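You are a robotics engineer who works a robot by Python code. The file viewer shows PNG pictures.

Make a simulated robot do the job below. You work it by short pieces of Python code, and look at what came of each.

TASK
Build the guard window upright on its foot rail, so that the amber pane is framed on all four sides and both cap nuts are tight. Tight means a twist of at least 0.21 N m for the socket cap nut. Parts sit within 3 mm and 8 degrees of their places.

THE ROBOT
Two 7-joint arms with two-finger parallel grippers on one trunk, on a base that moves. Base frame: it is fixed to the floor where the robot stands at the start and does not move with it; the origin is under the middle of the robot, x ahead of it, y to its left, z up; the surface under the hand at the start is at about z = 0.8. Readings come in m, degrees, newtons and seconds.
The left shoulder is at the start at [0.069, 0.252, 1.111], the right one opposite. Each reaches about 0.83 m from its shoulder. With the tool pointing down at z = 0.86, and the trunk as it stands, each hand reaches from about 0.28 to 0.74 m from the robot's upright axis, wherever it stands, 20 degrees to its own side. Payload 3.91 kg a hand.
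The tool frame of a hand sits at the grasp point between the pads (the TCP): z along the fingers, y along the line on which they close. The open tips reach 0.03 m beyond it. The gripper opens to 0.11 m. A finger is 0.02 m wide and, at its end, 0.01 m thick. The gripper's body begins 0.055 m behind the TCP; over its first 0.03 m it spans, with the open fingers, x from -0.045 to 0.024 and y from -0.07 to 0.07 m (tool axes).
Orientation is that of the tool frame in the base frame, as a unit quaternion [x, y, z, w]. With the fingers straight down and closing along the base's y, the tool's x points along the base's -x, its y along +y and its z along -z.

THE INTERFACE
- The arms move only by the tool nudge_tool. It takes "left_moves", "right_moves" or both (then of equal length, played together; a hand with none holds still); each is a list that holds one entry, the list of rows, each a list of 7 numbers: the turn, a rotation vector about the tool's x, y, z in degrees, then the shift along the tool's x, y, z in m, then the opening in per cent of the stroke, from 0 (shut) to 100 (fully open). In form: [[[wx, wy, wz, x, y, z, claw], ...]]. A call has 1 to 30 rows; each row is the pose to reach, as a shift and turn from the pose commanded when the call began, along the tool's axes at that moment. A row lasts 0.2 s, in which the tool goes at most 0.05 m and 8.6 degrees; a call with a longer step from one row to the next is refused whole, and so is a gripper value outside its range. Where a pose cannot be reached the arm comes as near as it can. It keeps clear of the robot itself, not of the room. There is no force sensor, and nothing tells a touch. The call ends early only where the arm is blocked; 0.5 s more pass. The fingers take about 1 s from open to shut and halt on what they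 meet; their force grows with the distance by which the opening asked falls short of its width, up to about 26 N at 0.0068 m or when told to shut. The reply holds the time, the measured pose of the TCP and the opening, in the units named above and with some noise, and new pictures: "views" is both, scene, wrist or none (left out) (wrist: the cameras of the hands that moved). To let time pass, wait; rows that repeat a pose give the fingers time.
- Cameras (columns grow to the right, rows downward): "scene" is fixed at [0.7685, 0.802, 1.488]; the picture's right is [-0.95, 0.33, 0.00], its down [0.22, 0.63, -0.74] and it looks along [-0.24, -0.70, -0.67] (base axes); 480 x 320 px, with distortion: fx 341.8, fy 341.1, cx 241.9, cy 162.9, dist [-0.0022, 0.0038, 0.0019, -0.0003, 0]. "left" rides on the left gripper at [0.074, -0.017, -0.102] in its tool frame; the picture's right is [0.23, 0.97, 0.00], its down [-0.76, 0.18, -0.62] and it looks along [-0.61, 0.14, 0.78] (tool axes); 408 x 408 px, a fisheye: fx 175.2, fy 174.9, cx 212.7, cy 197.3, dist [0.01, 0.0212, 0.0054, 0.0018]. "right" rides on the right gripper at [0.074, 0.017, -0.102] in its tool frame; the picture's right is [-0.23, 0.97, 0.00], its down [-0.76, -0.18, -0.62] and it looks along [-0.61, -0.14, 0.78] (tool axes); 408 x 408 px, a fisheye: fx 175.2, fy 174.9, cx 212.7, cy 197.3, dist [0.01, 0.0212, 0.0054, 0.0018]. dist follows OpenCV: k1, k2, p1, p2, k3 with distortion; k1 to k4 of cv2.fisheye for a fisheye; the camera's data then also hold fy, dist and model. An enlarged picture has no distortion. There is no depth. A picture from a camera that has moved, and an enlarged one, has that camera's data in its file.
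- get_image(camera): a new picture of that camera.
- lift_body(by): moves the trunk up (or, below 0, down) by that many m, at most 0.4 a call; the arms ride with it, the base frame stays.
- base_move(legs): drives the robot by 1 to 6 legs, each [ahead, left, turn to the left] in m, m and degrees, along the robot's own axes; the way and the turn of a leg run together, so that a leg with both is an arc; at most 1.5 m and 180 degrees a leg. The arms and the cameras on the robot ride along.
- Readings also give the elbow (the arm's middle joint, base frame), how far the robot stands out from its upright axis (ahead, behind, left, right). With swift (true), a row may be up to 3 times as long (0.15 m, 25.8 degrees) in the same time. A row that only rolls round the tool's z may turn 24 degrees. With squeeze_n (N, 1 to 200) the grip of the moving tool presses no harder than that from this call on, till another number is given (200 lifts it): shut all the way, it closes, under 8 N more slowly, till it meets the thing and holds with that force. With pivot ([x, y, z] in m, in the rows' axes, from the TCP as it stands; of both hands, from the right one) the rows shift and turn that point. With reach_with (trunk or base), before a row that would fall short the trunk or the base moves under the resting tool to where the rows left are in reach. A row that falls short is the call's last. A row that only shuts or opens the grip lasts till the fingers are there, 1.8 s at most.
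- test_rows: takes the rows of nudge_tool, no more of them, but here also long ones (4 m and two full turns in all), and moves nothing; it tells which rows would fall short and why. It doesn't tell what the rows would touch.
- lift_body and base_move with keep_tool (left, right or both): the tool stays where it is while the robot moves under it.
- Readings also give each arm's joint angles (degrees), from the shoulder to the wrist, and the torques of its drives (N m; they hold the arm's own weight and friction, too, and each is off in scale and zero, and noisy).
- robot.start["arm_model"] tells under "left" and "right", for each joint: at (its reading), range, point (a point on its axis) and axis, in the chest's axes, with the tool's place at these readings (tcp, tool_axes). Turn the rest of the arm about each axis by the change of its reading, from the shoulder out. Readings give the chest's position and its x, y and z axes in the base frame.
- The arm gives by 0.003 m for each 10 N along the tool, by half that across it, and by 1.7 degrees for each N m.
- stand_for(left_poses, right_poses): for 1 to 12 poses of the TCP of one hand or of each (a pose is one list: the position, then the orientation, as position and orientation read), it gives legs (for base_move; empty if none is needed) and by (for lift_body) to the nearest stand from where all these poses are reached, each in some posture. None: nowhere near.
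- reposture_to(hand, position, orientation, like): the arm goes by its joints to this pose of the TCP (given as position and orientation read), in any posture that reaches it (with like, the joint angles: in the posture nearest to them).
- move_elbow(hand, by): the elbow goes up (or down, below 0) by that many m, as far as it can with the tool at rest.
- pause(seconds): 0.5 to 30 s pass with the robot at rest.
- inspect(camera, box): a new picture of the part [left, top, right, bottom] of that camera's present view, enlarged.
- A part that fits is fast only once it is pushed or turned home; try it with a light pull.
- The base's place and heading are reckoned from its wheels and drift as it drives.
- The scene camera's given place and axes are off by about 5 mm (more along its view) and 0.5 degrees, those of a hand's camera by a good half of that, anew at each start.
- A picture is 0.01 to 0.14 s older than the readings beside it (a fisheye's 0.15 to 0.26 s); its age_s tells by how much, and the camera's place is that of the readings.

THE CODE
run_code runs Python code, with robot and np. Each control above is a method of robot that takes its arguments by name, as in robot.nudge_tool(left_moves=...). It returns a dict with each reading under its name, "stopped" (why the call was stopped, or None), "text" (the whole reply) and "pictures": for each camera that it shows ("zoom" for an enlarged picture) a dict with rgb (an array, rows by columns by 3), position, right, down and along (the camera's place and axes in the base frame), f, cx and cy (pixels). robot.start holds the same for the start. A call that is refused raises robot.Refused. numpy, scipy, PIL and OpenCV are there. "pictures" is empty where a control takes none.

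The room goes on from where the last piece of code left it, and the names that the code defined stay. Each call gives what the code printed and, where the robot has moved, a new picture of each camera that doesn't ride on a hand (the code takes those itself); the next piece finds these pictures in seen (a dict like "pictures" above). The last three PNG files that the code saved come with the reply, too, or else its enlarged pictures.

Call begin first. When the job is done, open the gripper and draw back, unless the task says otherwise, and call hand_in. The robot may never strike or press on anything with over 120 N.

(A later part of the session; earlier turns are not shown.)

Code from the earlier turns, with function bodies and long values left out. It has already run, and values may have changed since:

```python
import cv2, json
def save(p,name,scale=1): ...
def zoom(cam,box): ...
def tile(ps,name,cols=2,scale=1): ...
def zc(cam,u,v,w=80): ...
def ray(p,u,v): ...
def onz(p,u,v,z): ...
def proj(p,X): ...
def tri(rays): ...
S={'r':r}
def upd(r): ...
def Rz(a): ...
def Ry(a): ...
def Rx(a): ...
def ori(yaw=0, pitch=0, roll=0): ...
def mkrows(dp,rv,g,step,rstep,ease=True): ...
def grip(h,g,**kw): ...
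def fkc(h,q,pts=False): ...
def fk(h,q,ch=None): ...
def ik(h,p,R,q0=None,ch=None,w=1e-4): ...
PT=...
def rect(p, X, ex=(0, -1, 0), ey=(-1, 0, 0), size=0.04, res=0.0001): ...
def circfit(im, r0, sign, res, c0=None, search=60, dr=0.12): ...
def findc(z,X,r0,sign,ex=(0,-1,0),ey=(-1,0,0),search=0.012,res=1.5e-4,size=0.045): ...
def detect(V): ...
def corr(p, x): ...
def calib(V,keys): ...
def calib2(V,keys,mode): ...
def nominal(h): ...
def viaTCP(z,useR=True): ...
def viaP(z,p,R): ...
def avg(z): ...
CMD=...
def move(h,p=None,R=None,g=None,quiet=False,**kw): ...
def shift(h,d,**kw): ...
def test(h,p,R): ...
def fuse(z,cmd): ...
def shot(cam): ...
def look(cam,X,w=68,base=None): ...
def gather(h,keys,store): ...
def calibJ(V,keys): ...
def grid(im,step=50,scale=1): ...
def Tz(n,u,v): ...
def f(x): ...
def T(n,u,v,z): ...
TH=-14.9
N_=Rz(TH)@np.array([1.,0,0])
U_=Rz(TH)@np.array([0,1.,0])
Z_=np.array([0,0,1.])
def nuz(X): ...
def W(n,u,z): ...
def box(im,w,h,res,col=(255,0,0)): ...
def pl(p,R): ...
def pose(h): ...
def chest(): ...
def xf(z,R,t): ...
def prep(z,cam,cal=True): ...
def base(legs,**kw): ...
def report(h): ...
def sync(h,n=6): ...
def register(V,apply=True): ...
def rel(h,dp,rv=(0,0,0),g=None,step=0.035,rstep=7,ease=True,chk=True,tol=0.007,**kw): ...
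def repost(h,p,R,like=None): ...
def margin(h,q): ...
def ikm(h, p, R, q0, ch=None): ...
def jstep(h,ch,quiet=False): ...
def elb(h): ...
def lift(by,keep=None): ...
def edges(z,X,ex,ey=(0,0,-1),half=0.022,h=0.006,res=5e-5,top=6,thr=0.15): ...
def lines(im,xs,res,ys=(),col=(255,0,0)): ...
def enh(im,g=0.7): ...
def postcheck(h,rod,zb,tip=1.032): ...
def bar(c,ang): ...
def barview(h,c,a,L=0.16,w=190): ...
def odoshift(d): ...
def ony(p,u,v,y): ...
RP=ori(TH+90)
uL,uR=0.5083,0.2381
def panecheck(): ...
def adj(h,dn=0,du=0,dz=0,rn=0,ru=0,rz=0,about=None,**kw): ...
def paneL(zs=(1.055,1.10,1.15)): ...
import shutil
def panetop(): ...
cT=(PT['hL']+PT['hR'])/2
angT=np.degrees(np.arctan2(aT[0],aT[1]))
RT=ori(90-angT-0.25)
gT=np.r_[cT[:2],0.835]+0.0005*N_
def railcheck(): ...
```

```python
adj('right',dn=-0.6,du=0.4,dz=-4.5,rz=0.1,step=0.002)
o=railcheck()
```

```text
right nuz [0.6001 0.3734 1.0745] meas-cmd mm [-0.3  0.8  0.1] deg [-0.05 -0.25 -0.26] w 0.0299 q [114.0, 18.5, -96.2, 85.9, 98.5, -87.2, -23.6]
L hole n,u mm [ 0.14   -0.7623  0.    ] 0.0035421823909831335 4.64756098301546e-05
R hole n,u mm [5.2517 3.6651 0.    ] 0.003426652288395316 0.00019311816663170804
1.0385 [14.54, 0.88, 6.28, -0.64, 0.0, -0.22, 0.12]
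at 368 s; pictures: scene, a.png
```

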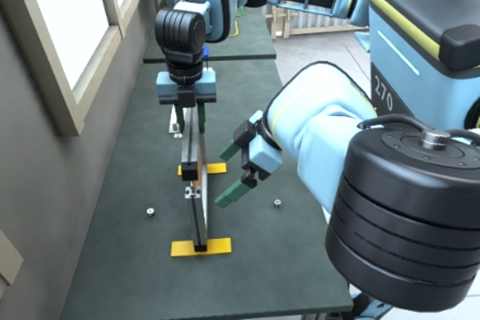

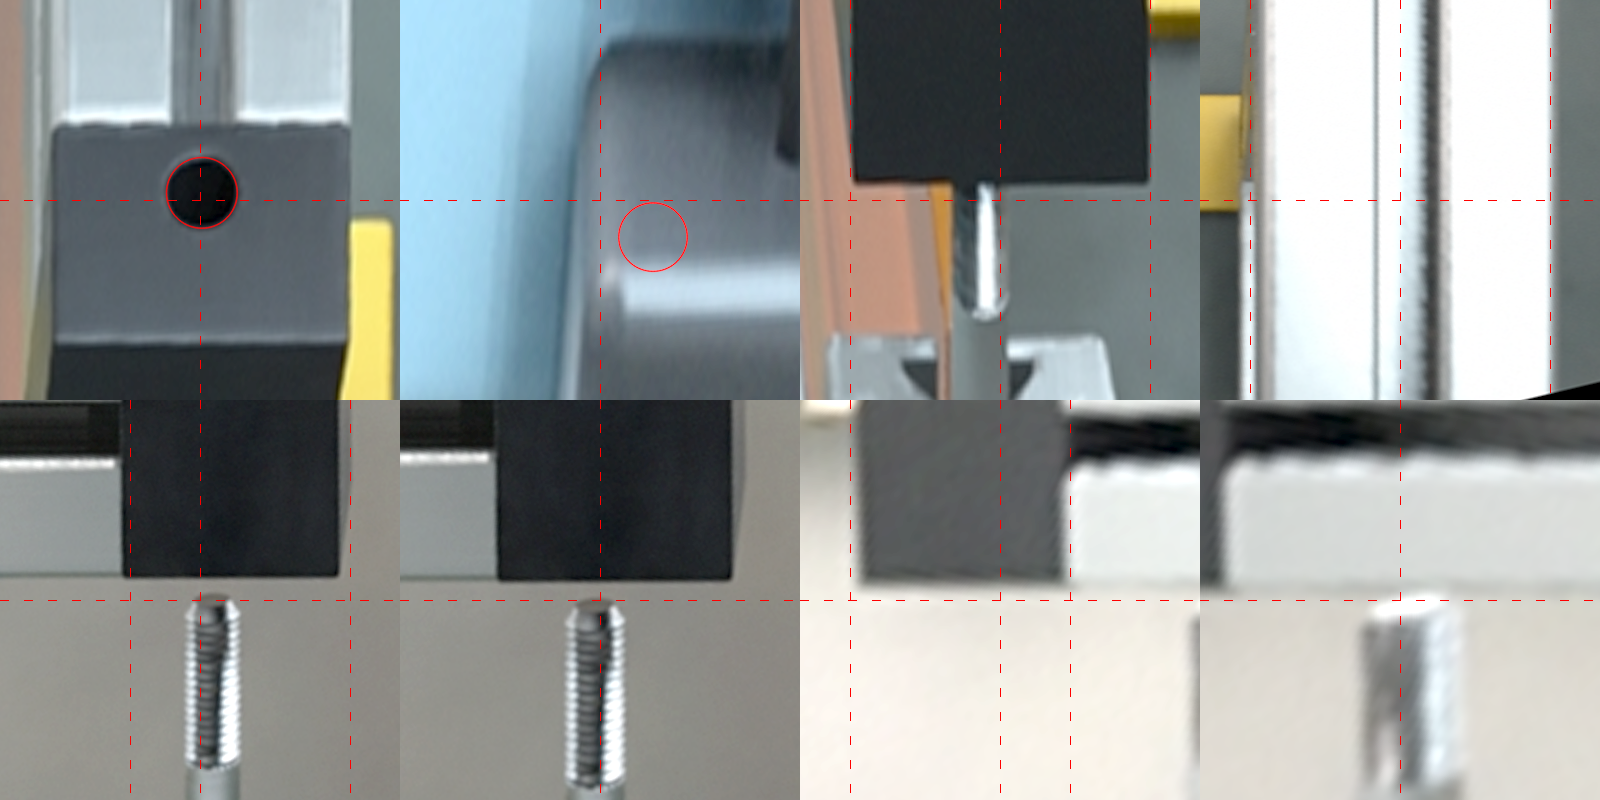

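```python
adj('right',dn=0.1,du=0.3,rz=0.05,step=0.002)
for k in range(2):
    adj('right',dz=-4,step=0.0012);print(S['r']['right_joint torques'])
o=railcheck()
```

```text
right nuz [0.6002 0.3737 1.0745] meas-cmd mm [ 0.4 -0.2  0.2] deg [ 0.11 -0.23 -0.31] w 0.0299 q [113.9, 18.5, -96.2, 85.9, 98.4, -87.1, -23.6]
right nuz [0.6002 0.3737 1.0705] meas-cmd mm [-0.9 -1.  -1.8] deg [-0.05 -0.25 -0.31] w 0.0299 q [113.5, 18.6, -96.4, 86.3, 98.0, -86.7, -23.3]
[14.32, 1.53, 5.82, -0.62, -0.07, -0.14, 0.16]
right nuz [0.6002 0.3737 1.0665] meas-cmd mm [0.2 0.  0.3] deg [-0.05 -0.25 -0.31] w 0.0299 q [113.2, 18.4, -96.5, 85.9, 97.7, -86.5, -23.5]
[14.46, 1.53, 5.75, -0.97, -0.08, -0.14, 0.14]
L hole n,u mm [0.3184 0.3293 0.    ] 0.0035537876081510717 4.484071145626132e-05
R hole n,u mm [ 2.3767 -5.8785  0.    ] 0.0035469808655426626 0.00032103334172124497
1.0305 [14.71, 1.43, 6.3, -1.07, -0.05, -0.22, 0.14]
at 372 s; pictures: scene, a.png
```

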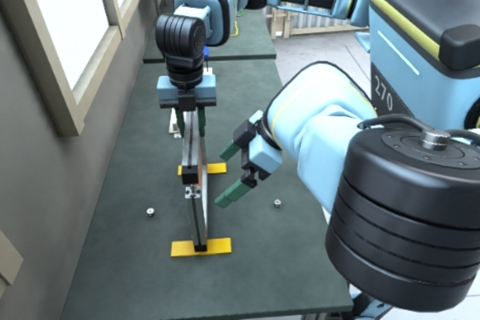

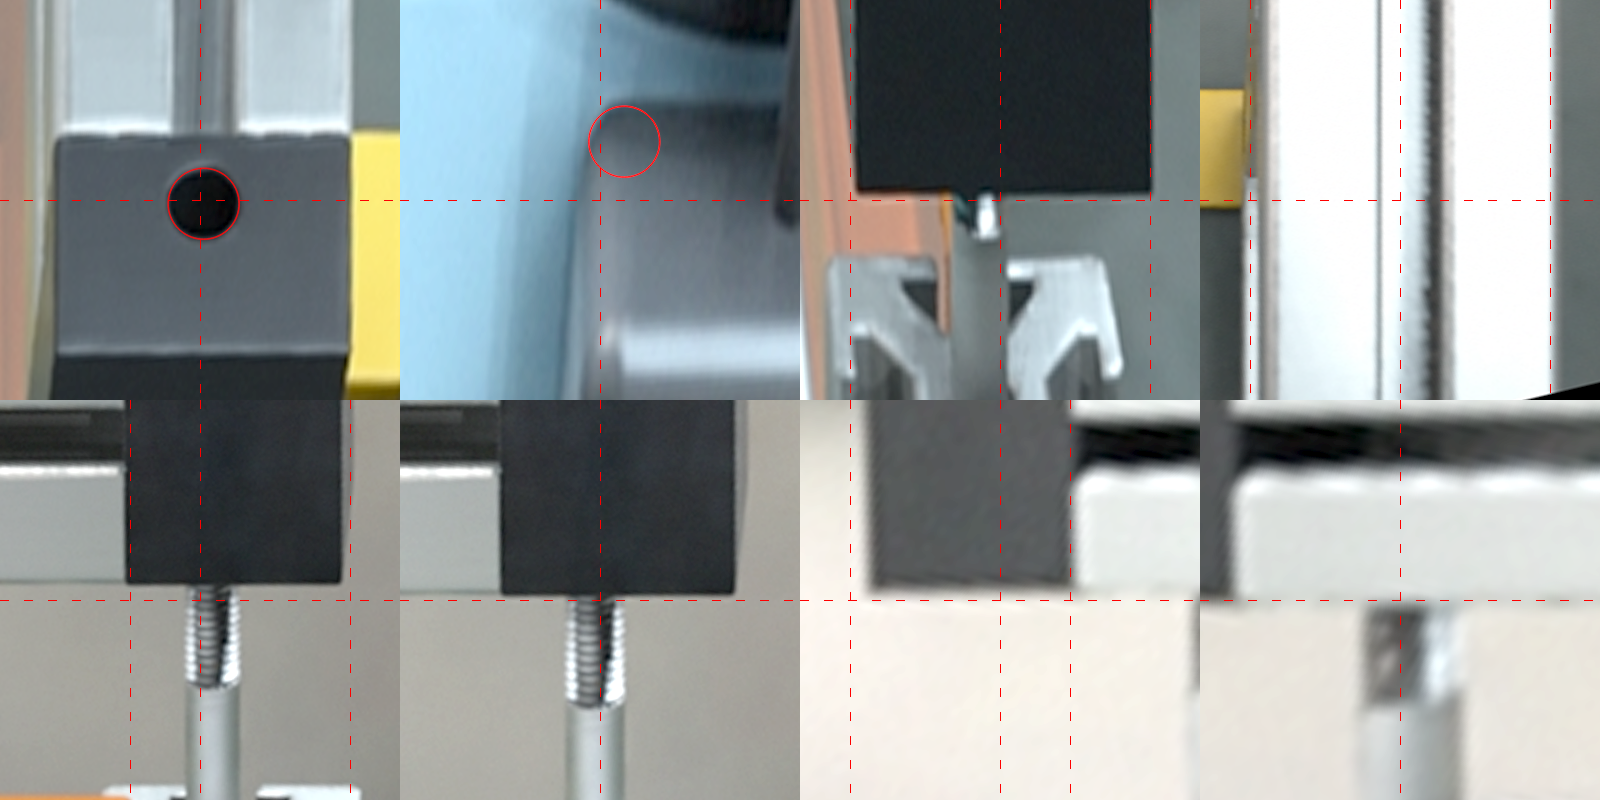

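```python
for dz in(-14,-15):
    adj('right',dz=dz,step=0.004);print(S['r']['right_joint torques'])
o=railcheck(); shutil.copy('a.png','b.png')
adj('right',dz=-4.5,step=0.001)
o=railcheck()
```

```text
right nuz [0.6002 0.3737 1.0525] meas-cmd mm [ 0.2  0.6 -1.3] deg [-0.05 -0.25 -0.22] w 0.0299 q [111.9, 18.5, -97.0, 86.3, 96.5, -85.5, -23.2]
[14.25, 0.15, 6.04, -1.05, -0.01, -0.13, 0.18]
right nuz [0.6002 0.3737 1.0375] meas-cmd mm [ 1.2 -0.7  0.2] deg [ 0.04 -0.32 -0.31] w 0.0299 q [110.5, 18.5, -97.5, 86.3, 95.3, -84.4, -23.1]
[14.41, 0.59, 6.03, -1.18, -0.09, -0.14, 0.19]
L hole n,u mm [ 0.0282 -0.2489  0.    ] 0.0036511020000410056 6.137815640706599e-05
R hole n,u mm [1.4842 5.1062 0.    ] 0.003251315791663331 0.00023491011332097217
1.0015 [14.11, 0.98, 5.94, -0.51, 0.05, -0.23, 0.19]
right nuz [0.6002 0.3737 1.033 ] meas-cmd mm [-0.7 -0.3 -1.4] deg [ 0.11 -0.23 -0.31] w 0.0299 q [110.0, 18.4, -97.7, 86.2, 94.9, -84.0, -23.2]
L hole n,u mm [-3.8163  1.1485  0.    ] 0.0034974780385477787 0.0002916547072711442
R hole n,u mm [ 4.7357 -5.0082  0.    ] 0.0036726394511452654 0.0002521278289769242
0.9970000000000001 [14.62, 1.12, 6.0, -0.83, -0.05, -0.26, 0.17]
at 378 s; pictures: scene, b.png, a.png
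```

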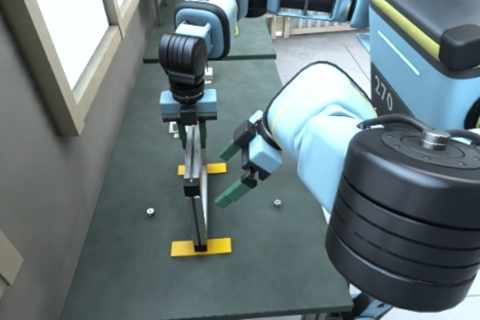

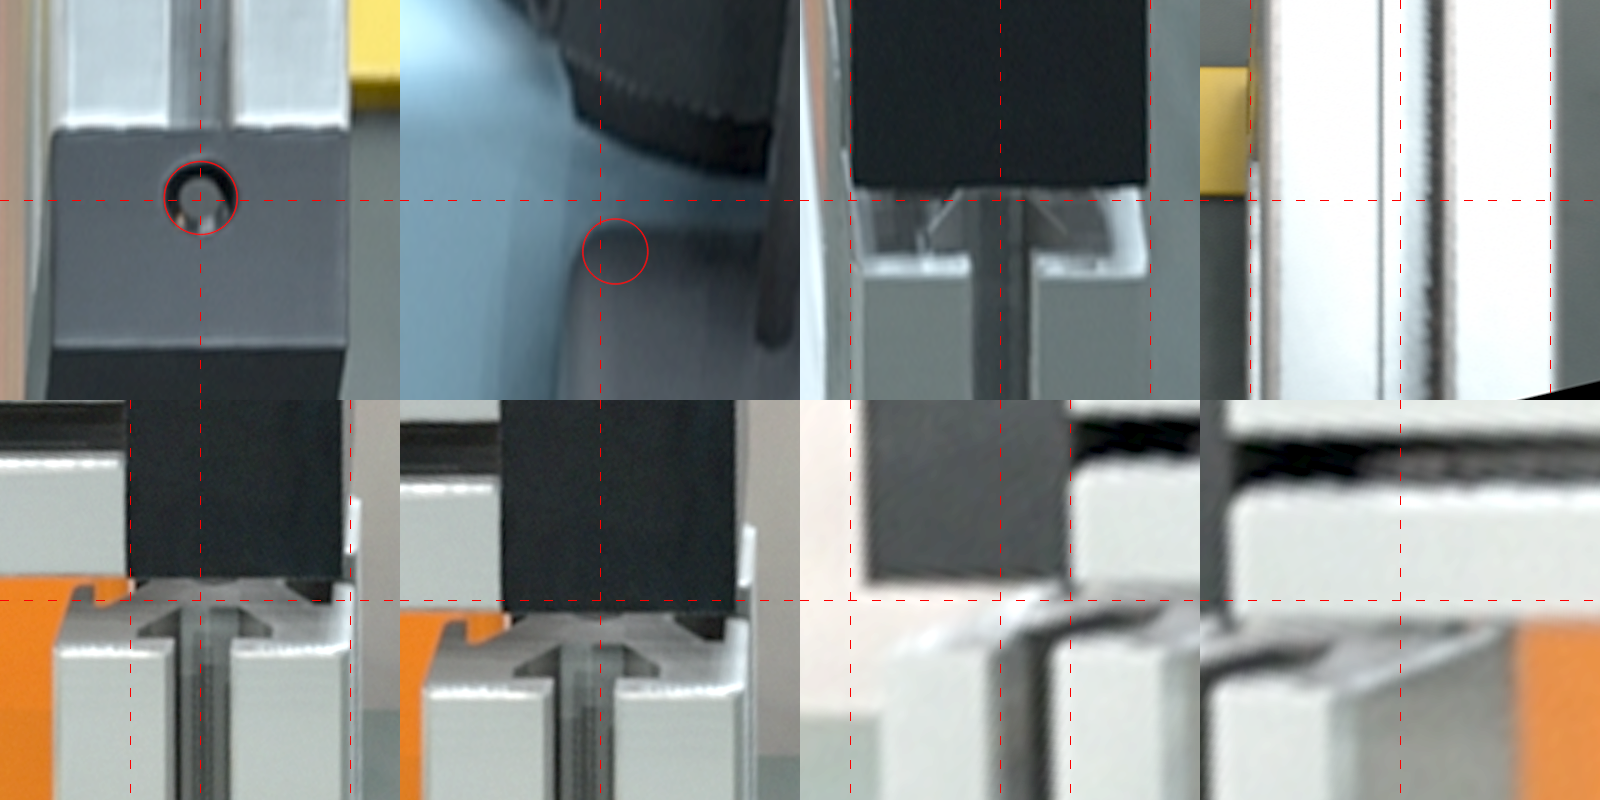

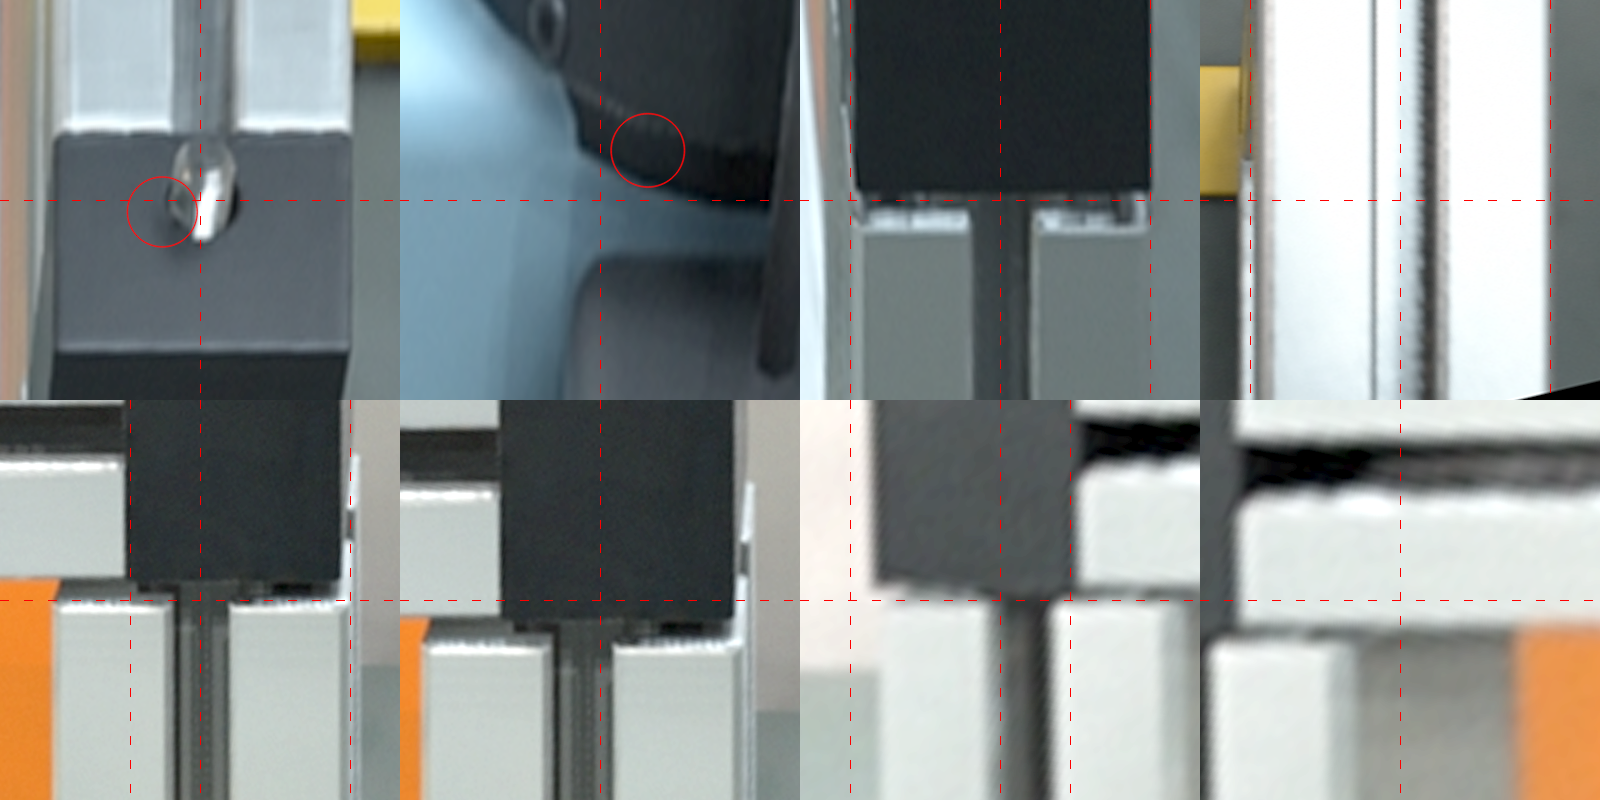

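```python
adj('right',dz=-2.7,step=0.001);print(S['r']['right_joint torques'])
grip('right',38);grip('right',55)
adj('right',dz=60,step=0.015)
upd(robot.pause(seconds=0.5))
zl=look('left',W(0.59,uL,1.01),w=80); zl2=look('left',W(0.59,uR,1.01),w=68); zr=look('right',W(0.6,uR,1.026),w=68); sL=look('scene',W(0.6,uL,1.01))
tile([lines(enh(rect(zl,W(0.585,uL,1.011),U_,-Z_,(0.06,0.06),1.5e-4)),[0],1.5e-4,[-0.015,0.015]),lines(enh(rect(zl2,W(0.585,uR,1.011),U_,-Z_,(0.06,0.06),1.5e-4)),[0],1.5e-4,[-0.015,0.015]),enh(zr['rgb']),enh(sL['rgb'])],'a.png',2,1.5)
```

```text
right nuz [0.6002 0.3737 1.0303] meas-cmd mm [-0.7  0.3  1. ] deg [-0.12 -0.34 -0.22] w 0.0299 q [109.8, 18.4, -97.8, 86.1, 94.7, -84.0, -23.2]
[13.65, 0.18, 5.48, -0.67, -0.11, -0.13, 0.26]
right width 0.042
right width 0.0612
right nuz [0.6002 0.3737 1.0903] meas-cmd mm [-0.4 -1.3 -0.7] deg [-0.12 -0.34 -0.22] w 0.0612 q [114.8, 18.4, -94.9, 85.3, 99.2, -89.0, -23.9]
at 383 s; pictures: scene, a.png
```

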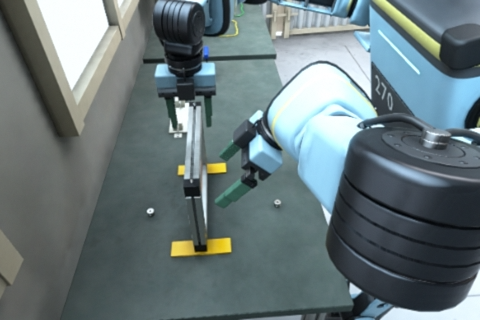

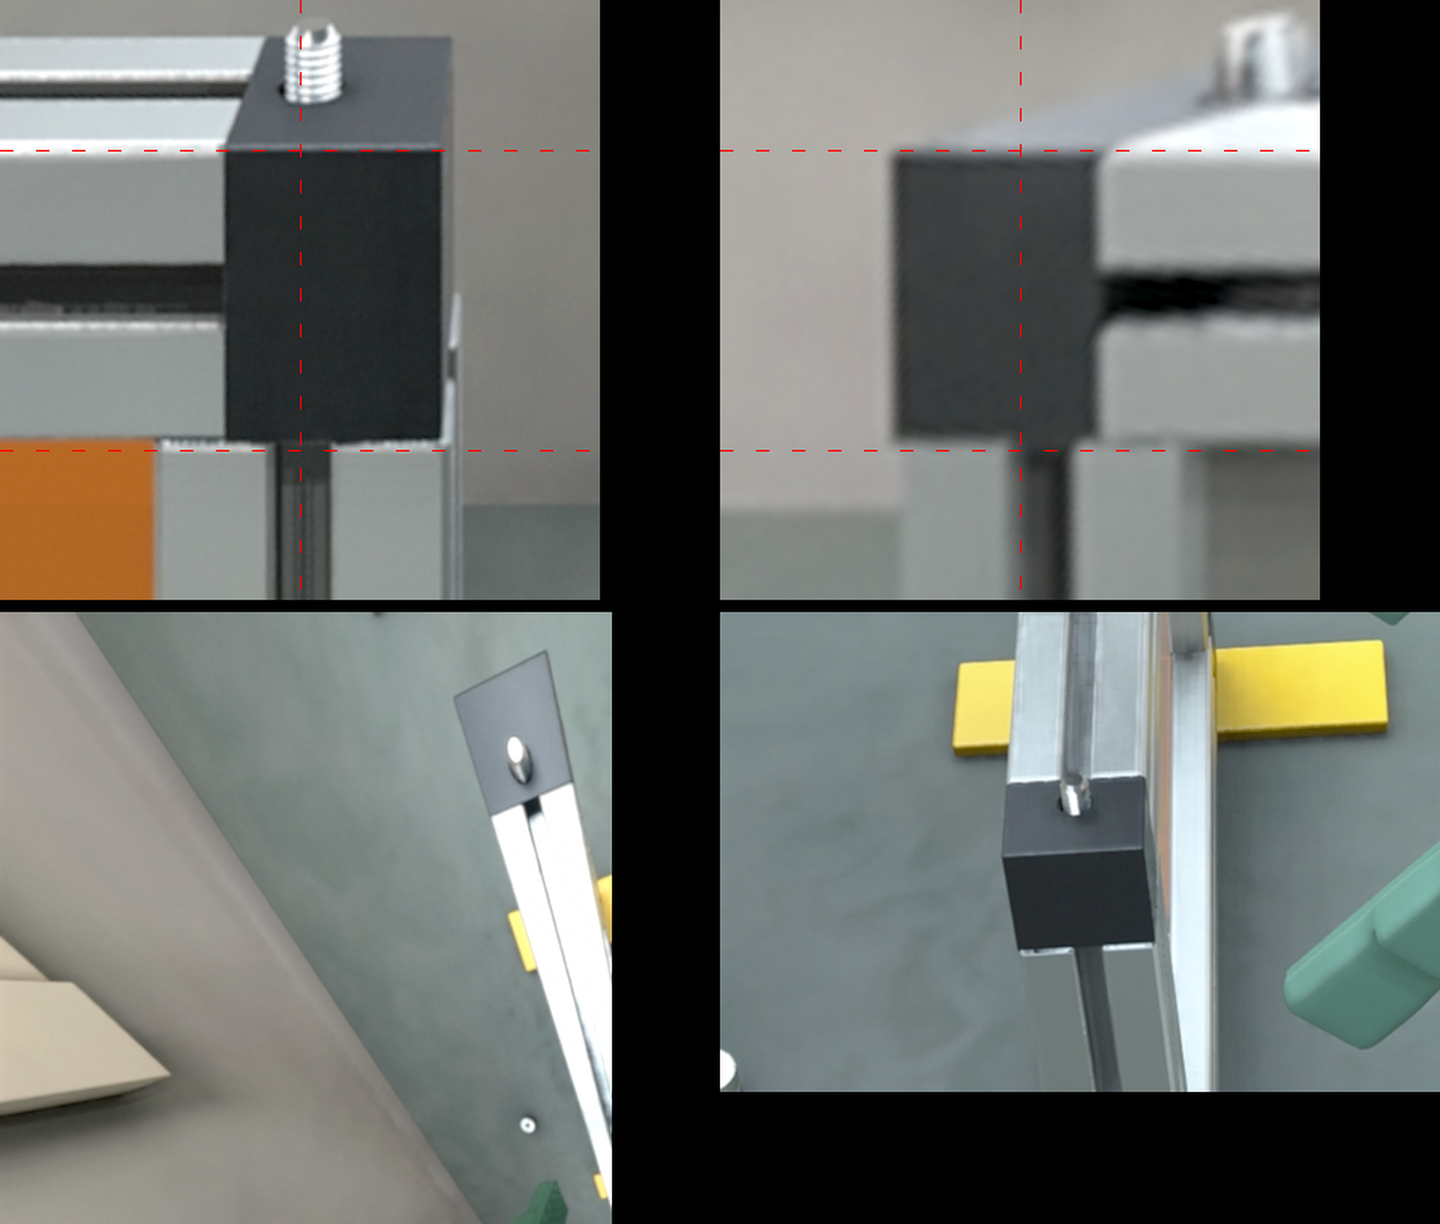

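```python
move('left',W(0.48,0.72,1.09),ori(TH-10,20))
move('left',W(0.45,0.80,1.10),ori(TH-10,10))
move('right',W(0.47,0.37,1.08),RP)
nB=PT['nutB'].copy();print(nuz(nB))
print(test('right',np.r_[nB[:2],0.833],RP))
move('right',np.r_[nB[:2],0.96],RP,g=40)
move('right',np.r_[nB[:2],0.875],RP,step=0.02)
def nutfind(h,X,r0=0.0082):
    upd(robot.pause(seconds=0.5))
    z=look(h,X); Y,r,e,im=findc(z,X,r0,-1,ex=-U_,ey=-N_,res=1e-4,size=0.04,search=0.008)
    p,R=z['tcp'];print('nut',nuz(Y),'r',r,'e',e,'in tool',R.T@(Y-p)*1e3); return Y,z,im
Y,z,im=nutfind('right',nB); tile([z,im],'a.png',2,1.6); print(elb('right'))
```

```text
left nuz [0.48 0.72 1.09] meas-cmd mm [-0.5 -0.6 -0.2] deg [ 0.16 -0.3  -0.07] w 0.1102 q [133.6, 71.5, -113.5, 137.1, -97.7, 74.9, -123.4]
left nuz [0.45 0.8  1.1 ] meas-cmd mm [0.3 0.2 1.4] deg [-0.08 -0.12 -0.17] w 0.1102 q [135.7, 83.8, -110.7, 132.0, -86.9, 87.4, -141.8]
right nuz [0.47 0.37 1.08] meas-cmd mm [-2.9 -0.1 -0.5] deg [-0.12 -0.34 -0.07] w 0.0612 q [116.6, 25.9, -95.1, 116.3, 99.2, -85.5, -0.8]
[0.4016 0.3922 0.8146]
every row is in reach
right nuz [0.4016 0.3922 0.96  ] meas-cmd mm [ 0.4 -0.6 -0.5] deg [-0.12 -0.34 -0.07] w 0.0439 q [105.3, 19.9, -105.5, 124.3, 81.1, -77.3, 15.0]
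right nuz [0.4016 0.3922 0.875 ] meas-cmd mm [ 0.7 -0.2 -1.3] deg [-0.12 -0.34 -0.07] w 0.0439 q [96.6, 17.9, -113.0, 117.9, 69.9, -71.9, 14.6]
nut [0.4012 0.3928 0.8146] r 0.008221793845631889 e 3.9921060261534084e-05 in tool [-0.0931  1.5461 60.3503]
[0.4442 0.1057 1.1703]
at 392 s; pictures: scene, a.png
```

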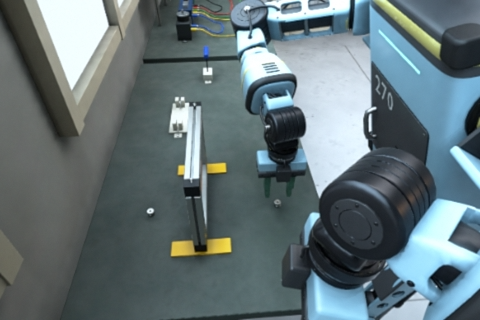

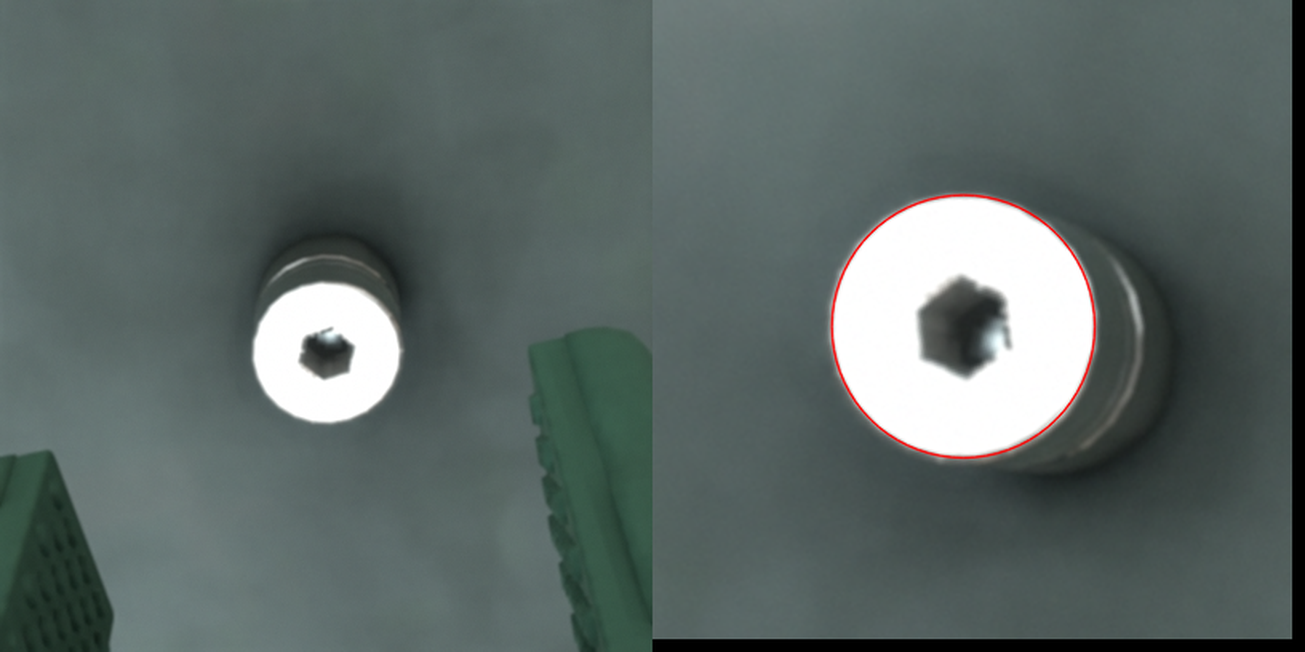

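```python
sync('right',14)
move('right',np.r_[Y[:2],0.85],RP,step=0.012)
move('right',np.r_[Y[:2],0.8335],RP,step=0.008)
Y,z,im=nutfind('right',nB); tile([z,im,look('scene',nB)],'a.png',3,1.2)
```

```text
sync right [-0.2303 -0.0994 -0.5071] [-0.0985 -0.2734 -0.215 ]
right nuz [0.4012 0.3928 0.85  ] meas-cmd mm [-0.4 -0.7 -2. ] deg [ 0.07  0.09 -0.07] w 0.0439 q [94.1, 16.9, -115.1, 115.0, 67.8, -69.6, 13.9]
right nuz [0.4012 0.3928 0.8335] meas-cmd mm [ 1.   0.8 -1. ] deg [ 0.07  0.09 -0.07] w 0.0439 q [92.3, 16.5, -116.1, 113.2, 66.0, -68.7, 13.7]
nut [0.4019 0.3923 0.8146] r 0.008122893610530589 e 2.9934346367194564e-05 in tool [ 1.0744  0.0378 18.0981]
at 395 s; pictures: scene, a.png
```

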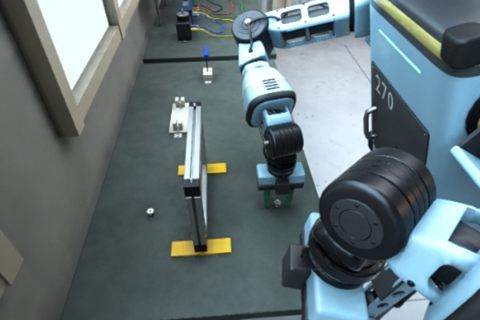

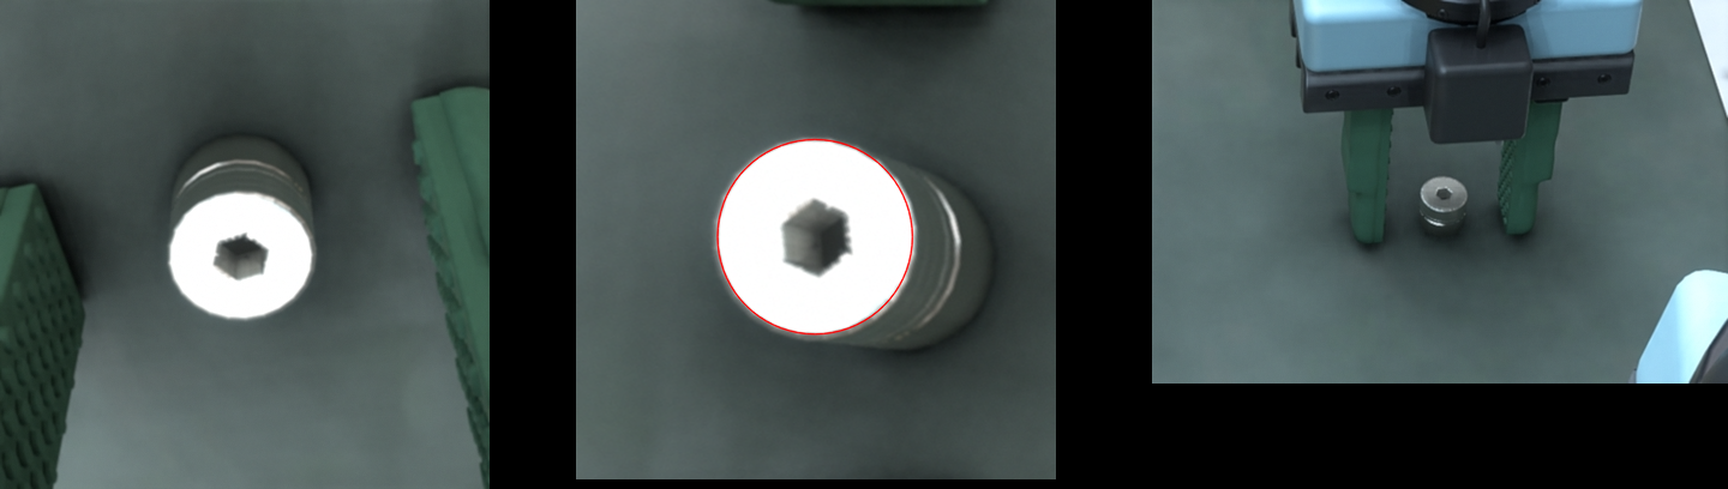

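```python
rel('right',[0.0008,0,0],step=0.002)
Y,z,im=nutfind('right',nB)
grip('right',22);grip('right',0);upd(robot.pause(seconds=0.5))
shift('right',[0,0,0.03],step=0.01)
def nutinhand(h,zt=0.018):
    upd(robot.pause(seconds=0.5))
    p,R=CMD[h]; z=look(h,p+R@[0,0,zt]); p,R=z['tcp']
    Y,r,e,im=findc(z,p+R@[0,0,zt],0.0082,-1,ex=R[:,1],ey=-R[:,0],res=1e-4,size=0.04,search=0.005)
    print('nut in tool',R.T@(Y-p)*1e3,r,e);return z,im
z2,im2=nutinhand('right')
move('right',np.r_[nB[:2],1.08],RP)
move('right',W(0.6005,uR,1.09),RP)
tile([im,z2,im2],'a.png',3,1.2)
for p_,R in [(W(0.52,0.40,1.06),ori(TH-20,40)),(W(0.52,0.42,1.06),ori(TH-30,45)),(W(0.54,0.42,1.08),ori(TH-40,45))]:
    print(test('left',p_,R)[:200])
```

```text
nut [0.4024 0.3928 0.8146] r 0.008219774976751722 e 6.682819314473392e-05 in tool [ 0.8583 -0.9986 18.4809]
right width 0.0237
right width 0.0164
right nuz [0.4012 0.392  0.8635] meas-cmd mm [ 0.9  0.4 -0.9] deg [-0.11  0.23  0.09] w 0.0164 q [96.1, 17.3, -114.5, 116.9, 69.4, -70.3, 14.4]
nut in tool [ 1.2938 -0.6479 18.    ] 0.00817593328548657 9.34298161822575e-05
right nuz [0.4016 0.3922 1.08  ] meas-cmd mm [ 0.3  0.6 -0.7] deg [-0.02  0.16  0.25] w 0.0164 q [117.4, 21.6, -93.4, 125.3, 100.3, -84.4, 12.2]
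right nuz [0.6005 0.2381 1.09  ] meas-cmd mm [ 2.5  1.2 -2.5] deg [-0.04  0.32  0.25] w 0.0164 q [114.4, 37.2, -95.7, 93.5, 98.0, -89.9, -34.9]
every row is in reach
every row is in reach
every row is in reach
at 405 s; pictures: scene, a.png
```

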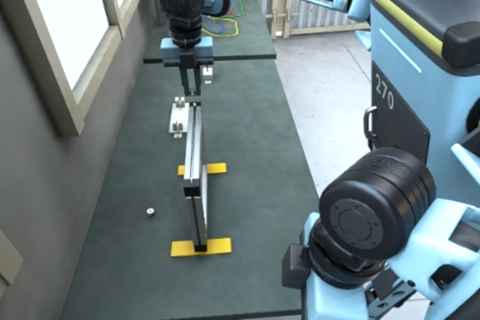

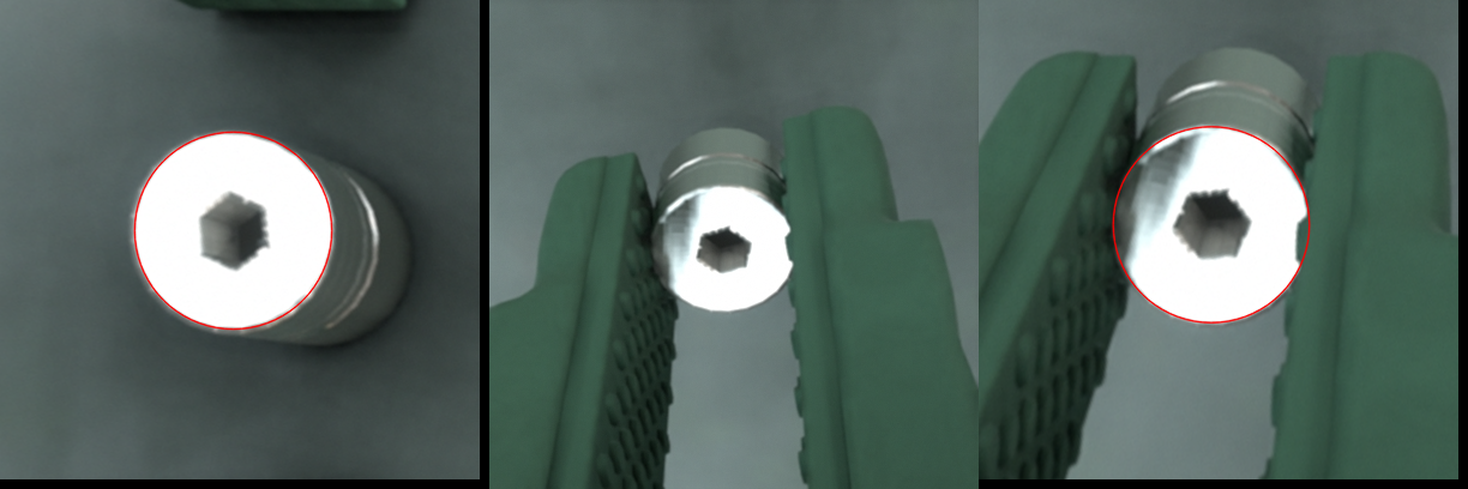

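```python
def roll(h,a,rstep=15,**kw):
    r=rel(h,[0,0,0],[0,0,a],rstep=rstep,**kw);report(h);return r
move('left',W(0.49,0.55,1.08),ori(TH-15,30))
move('left',W(0.51,0.37,1.065),ori(TH-25,42))
roll('right',-90)
move('right',W(0.6005,uR,1.078),step=0.006)
def nutcheck(h,u,n=0.6,name='a.png',extra=()):
    upd(robot.pause(seconds=0.5))
    oh='left' if h=='right' else 'right'
    X=W(n,u,1.038); zs=look('scene',X); zo=look(oh,X); 
    d=X-zo['position'];d[2]=0;d/=np.linalg.norm(d);ex=np.cross(d,Z_)
    d2=X-zs['position'];d2[2]=0;d2/=np.linalg.norm(d2);ex2=np.cross(d2,Z_)
    print('picture right (n,u): scene',nuz(ex2)[:2],'other',nuz(ex)[:2])
    A=[lines(enh(rect(zs,X,ex2,-Z_,(0.04,0.05),7e-5)),[0],7e-5,[0.012]),lines(enh(rect(zo,X,ex,-Z_,(0.04,0.05),7e-5)),[0],7e-5,[0.012])]
    p,R=CMD[h]; zh=look(h,p+R@[0,0,0.025]); A.append(cv2.resize(enh(zh['rgb']),(500,500)))
    tile(A,name,3); print(S['r'][h+'_joint torques']); return zs,zo,zh
o=nutcheck('right',uR); save(shot('left'),'b.png',1.5)
```

```text
left nuz [0.49 0.55 1.08] meas-cmd mm [-1.8 -1.7  0.9] deg [-0.13 -0.03 -0.04] w 0.1102 q [129.6, 38.0, -110.7, 137.2, -112.1, 70.1, -89.8]
left nuz [0.51  0.37  1.065] meas-cmd mm [-1.3  0.9  0.5] deg [ 0.29 -0.17  0.4 ] w 0.1102 q [121.3, 8.8, -107.2, 119.9, -127.5, 70.7, -81.0]
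right nuz [0.6005 0.2381 1.09  ] meas-cmd mm [ 2.2  0.7 -2.2] deg [0.1  0.13 0.19] w 0.0164 q [112.8, 37.6, -92.4, 93.9, 96.5, -92.0, -124.4]
right nuz [0.6005 0.2381 1.078 ] meas-cmd mm [ 2.7  1.1 -1.6] deg [-0.   -0.   -0.04] w 0.0164 q [111.6, 37.7, -92.8, 94.1, 95.4, -90.9, -124.3]
picture right (n,u): scene [-0.9964 -0.0854] other [-0.6349 -0.7726]
[12.94, -0.84, 5.6, -0.24, 0.06, -0.17, 0.17]
at 413 s; pictures: scene, a.png, b.png
```

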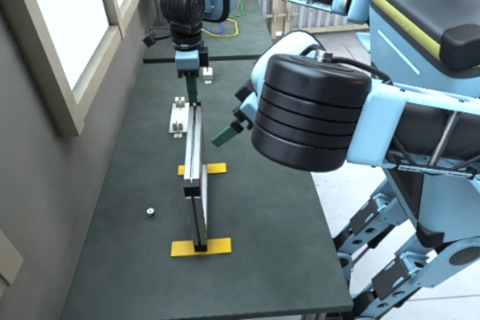

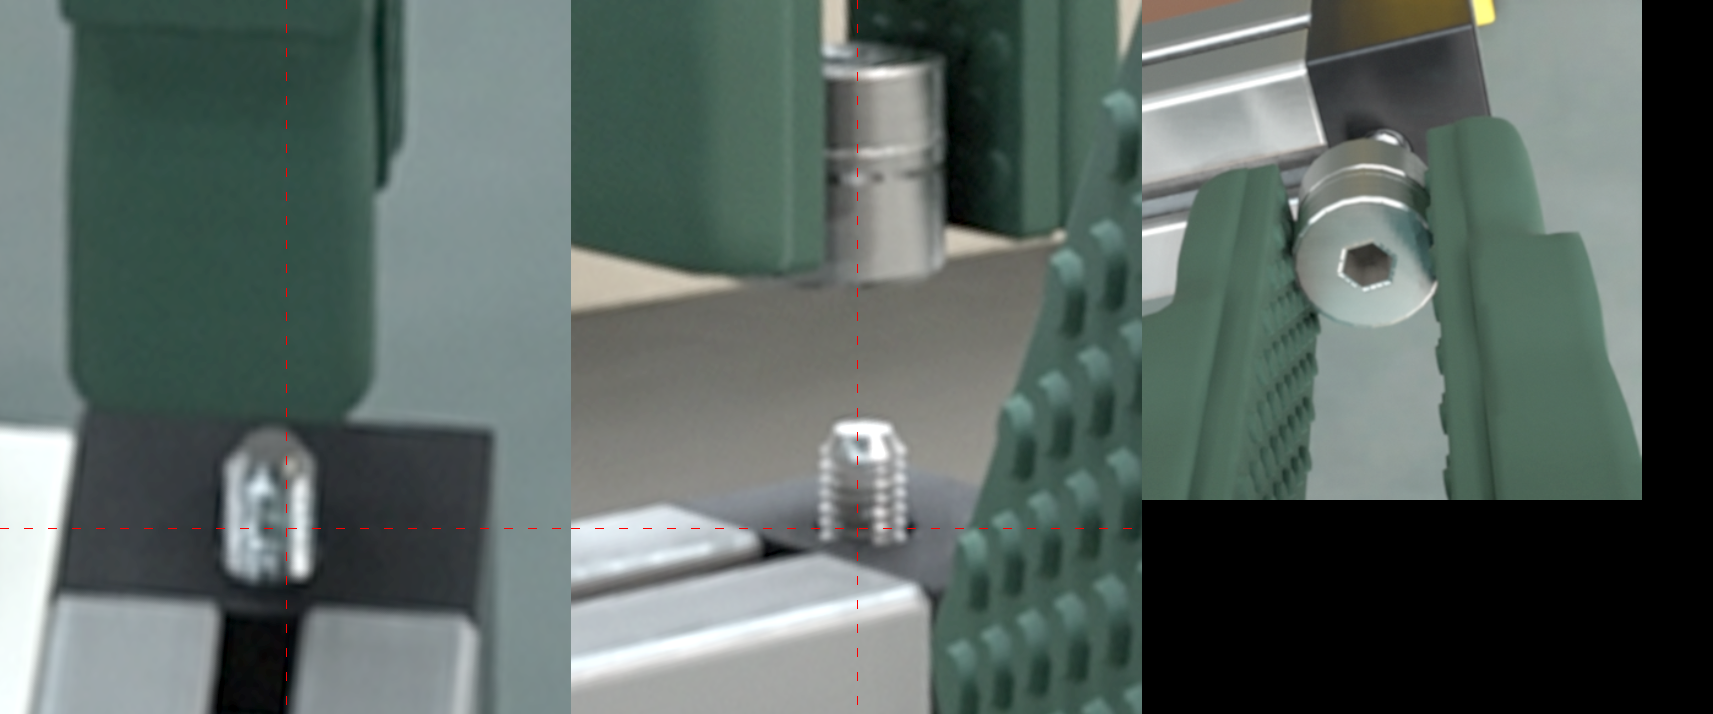

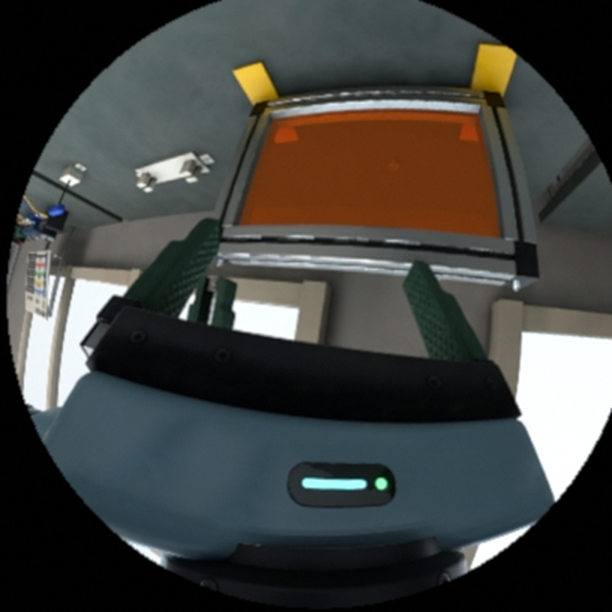

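```python
roll('right',90)
adj('right',dn=-2.0,du=0,dz=-5)
move('left',W(0.51,0.36,1.065),ori(TH-30,42))
o=nutcheck('right',uR)
```

```text
right nuz [0.6005 0.2381 1.078 ] meas-cmd mm [ 2.1  1.5 -1.1] deg [0.21 0.27 0.25] w 0.0164 q [113.3, 37.6, -95.5, 94.0, 96.9, -89.2, -34.6]
right nuz [0.5985 0.2381 1.073 ] meas-cmd mm [ 0.5  1.  -2.4] deg [0.05 0.25 0.25] w 0.0164 q [112.8, 37.9, -95.6, 94.7, 96.4, -88.8, -34.3]
left nuz [0.51  0.36  1.065] meas-cmd mm [-0.9  0.2  1.2] deg [ 0.34 -0.06  0.15] w 0.1102 q [120.7, 8.9, -107.6, 118.9, -128.1, 66.5, -85.5]
picture right (n,u): scene [-0.9964 -0.0854] other [-0.641  -0.7675]
[13.18, -0.71, 5.52, -0.28, 0.0, -0.2, 0.1]
at 418 s; pictures: scene, a.png
```

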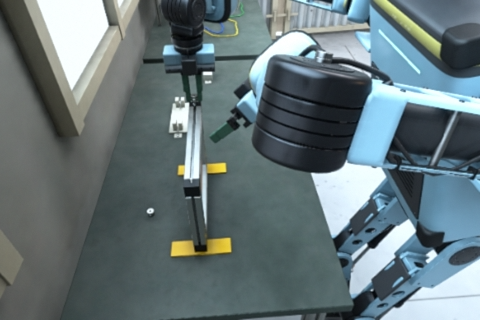

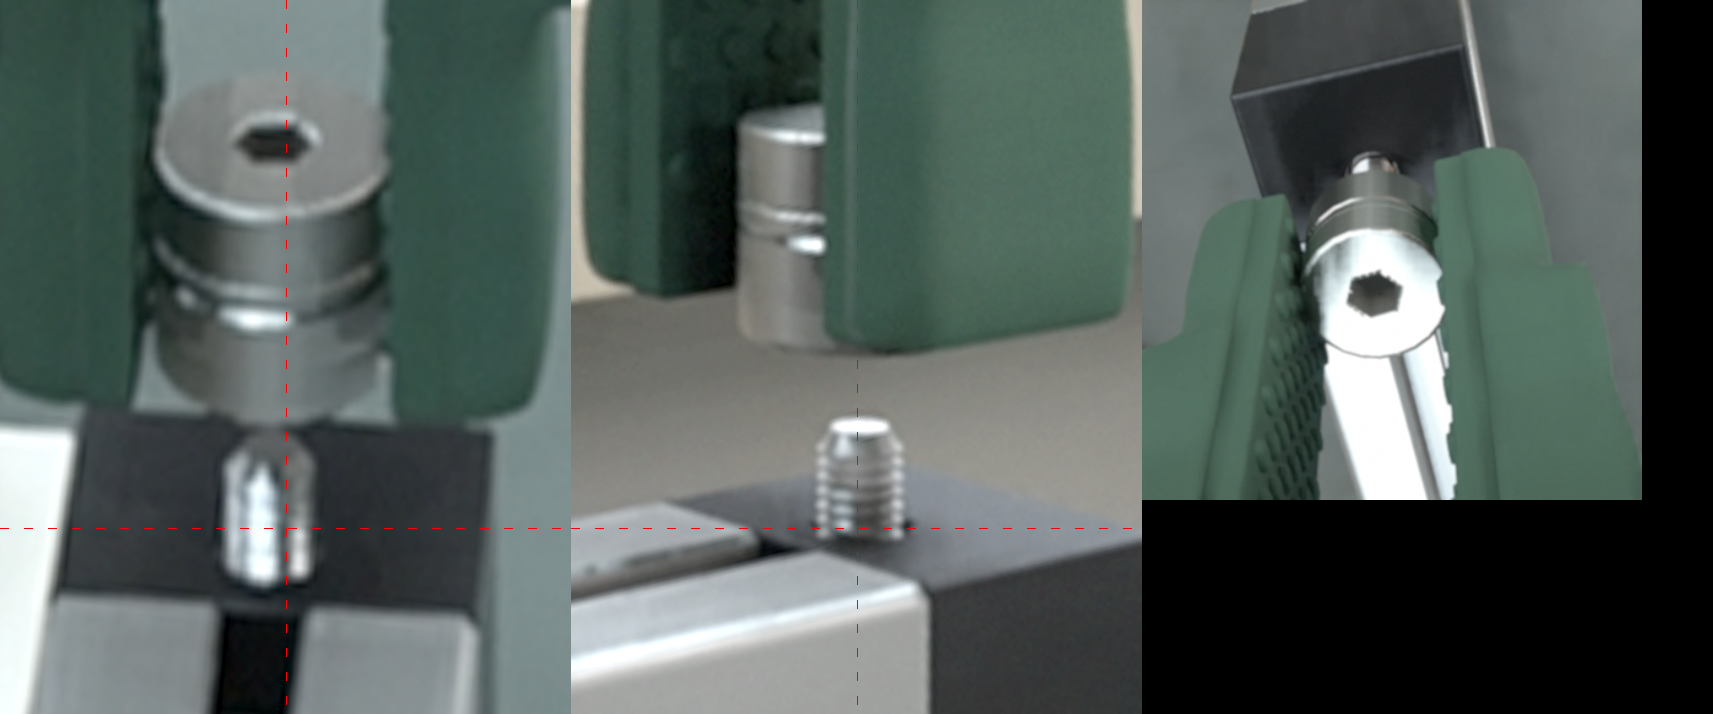

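```python
adj('right',dn=0.3,du=-0.6,dz=-5,step=0.002)
o=nutcheck('right',uR,name='b.png')
adj('right',dz=-3.5,step=0.001)
o=nutcheck('right',uR)
```

```text
right nuz [0.5988 0.2375 1.068 ] meas-cmd mm [ 1.7  1.1 -1.5] deg [0.16 0.02 0.25] w 0.0164 q [112.3, 38.0, -95.8, 94.8, 96.0, -88.3, -34.4]
picture right (n,u): scene [-0.9964 -0.0854] other [-0.6408 -0.7677]
[12.96, 0.01, 5.97, -0.55, 0.07, -0.19, 0.15]
right nuz [0.5988 0.2375 1.0645] meas-cmd mm [ 1.1  1.8 -1.6] deg [0.07 0.09 0.25] w 0.0164 q [112.0, 38.0, -95.9, 94.8, 95.7, -88.1, -34.3]
picture right (n,u): scene [-0.9964 -0.0854] other [-0.6408 -0.7677]
[12.82, -0.05, 5.58, -0.78, 0.02, -0.19, 0.16]
at 421 s; pictures: scene, b.png, a.png
```

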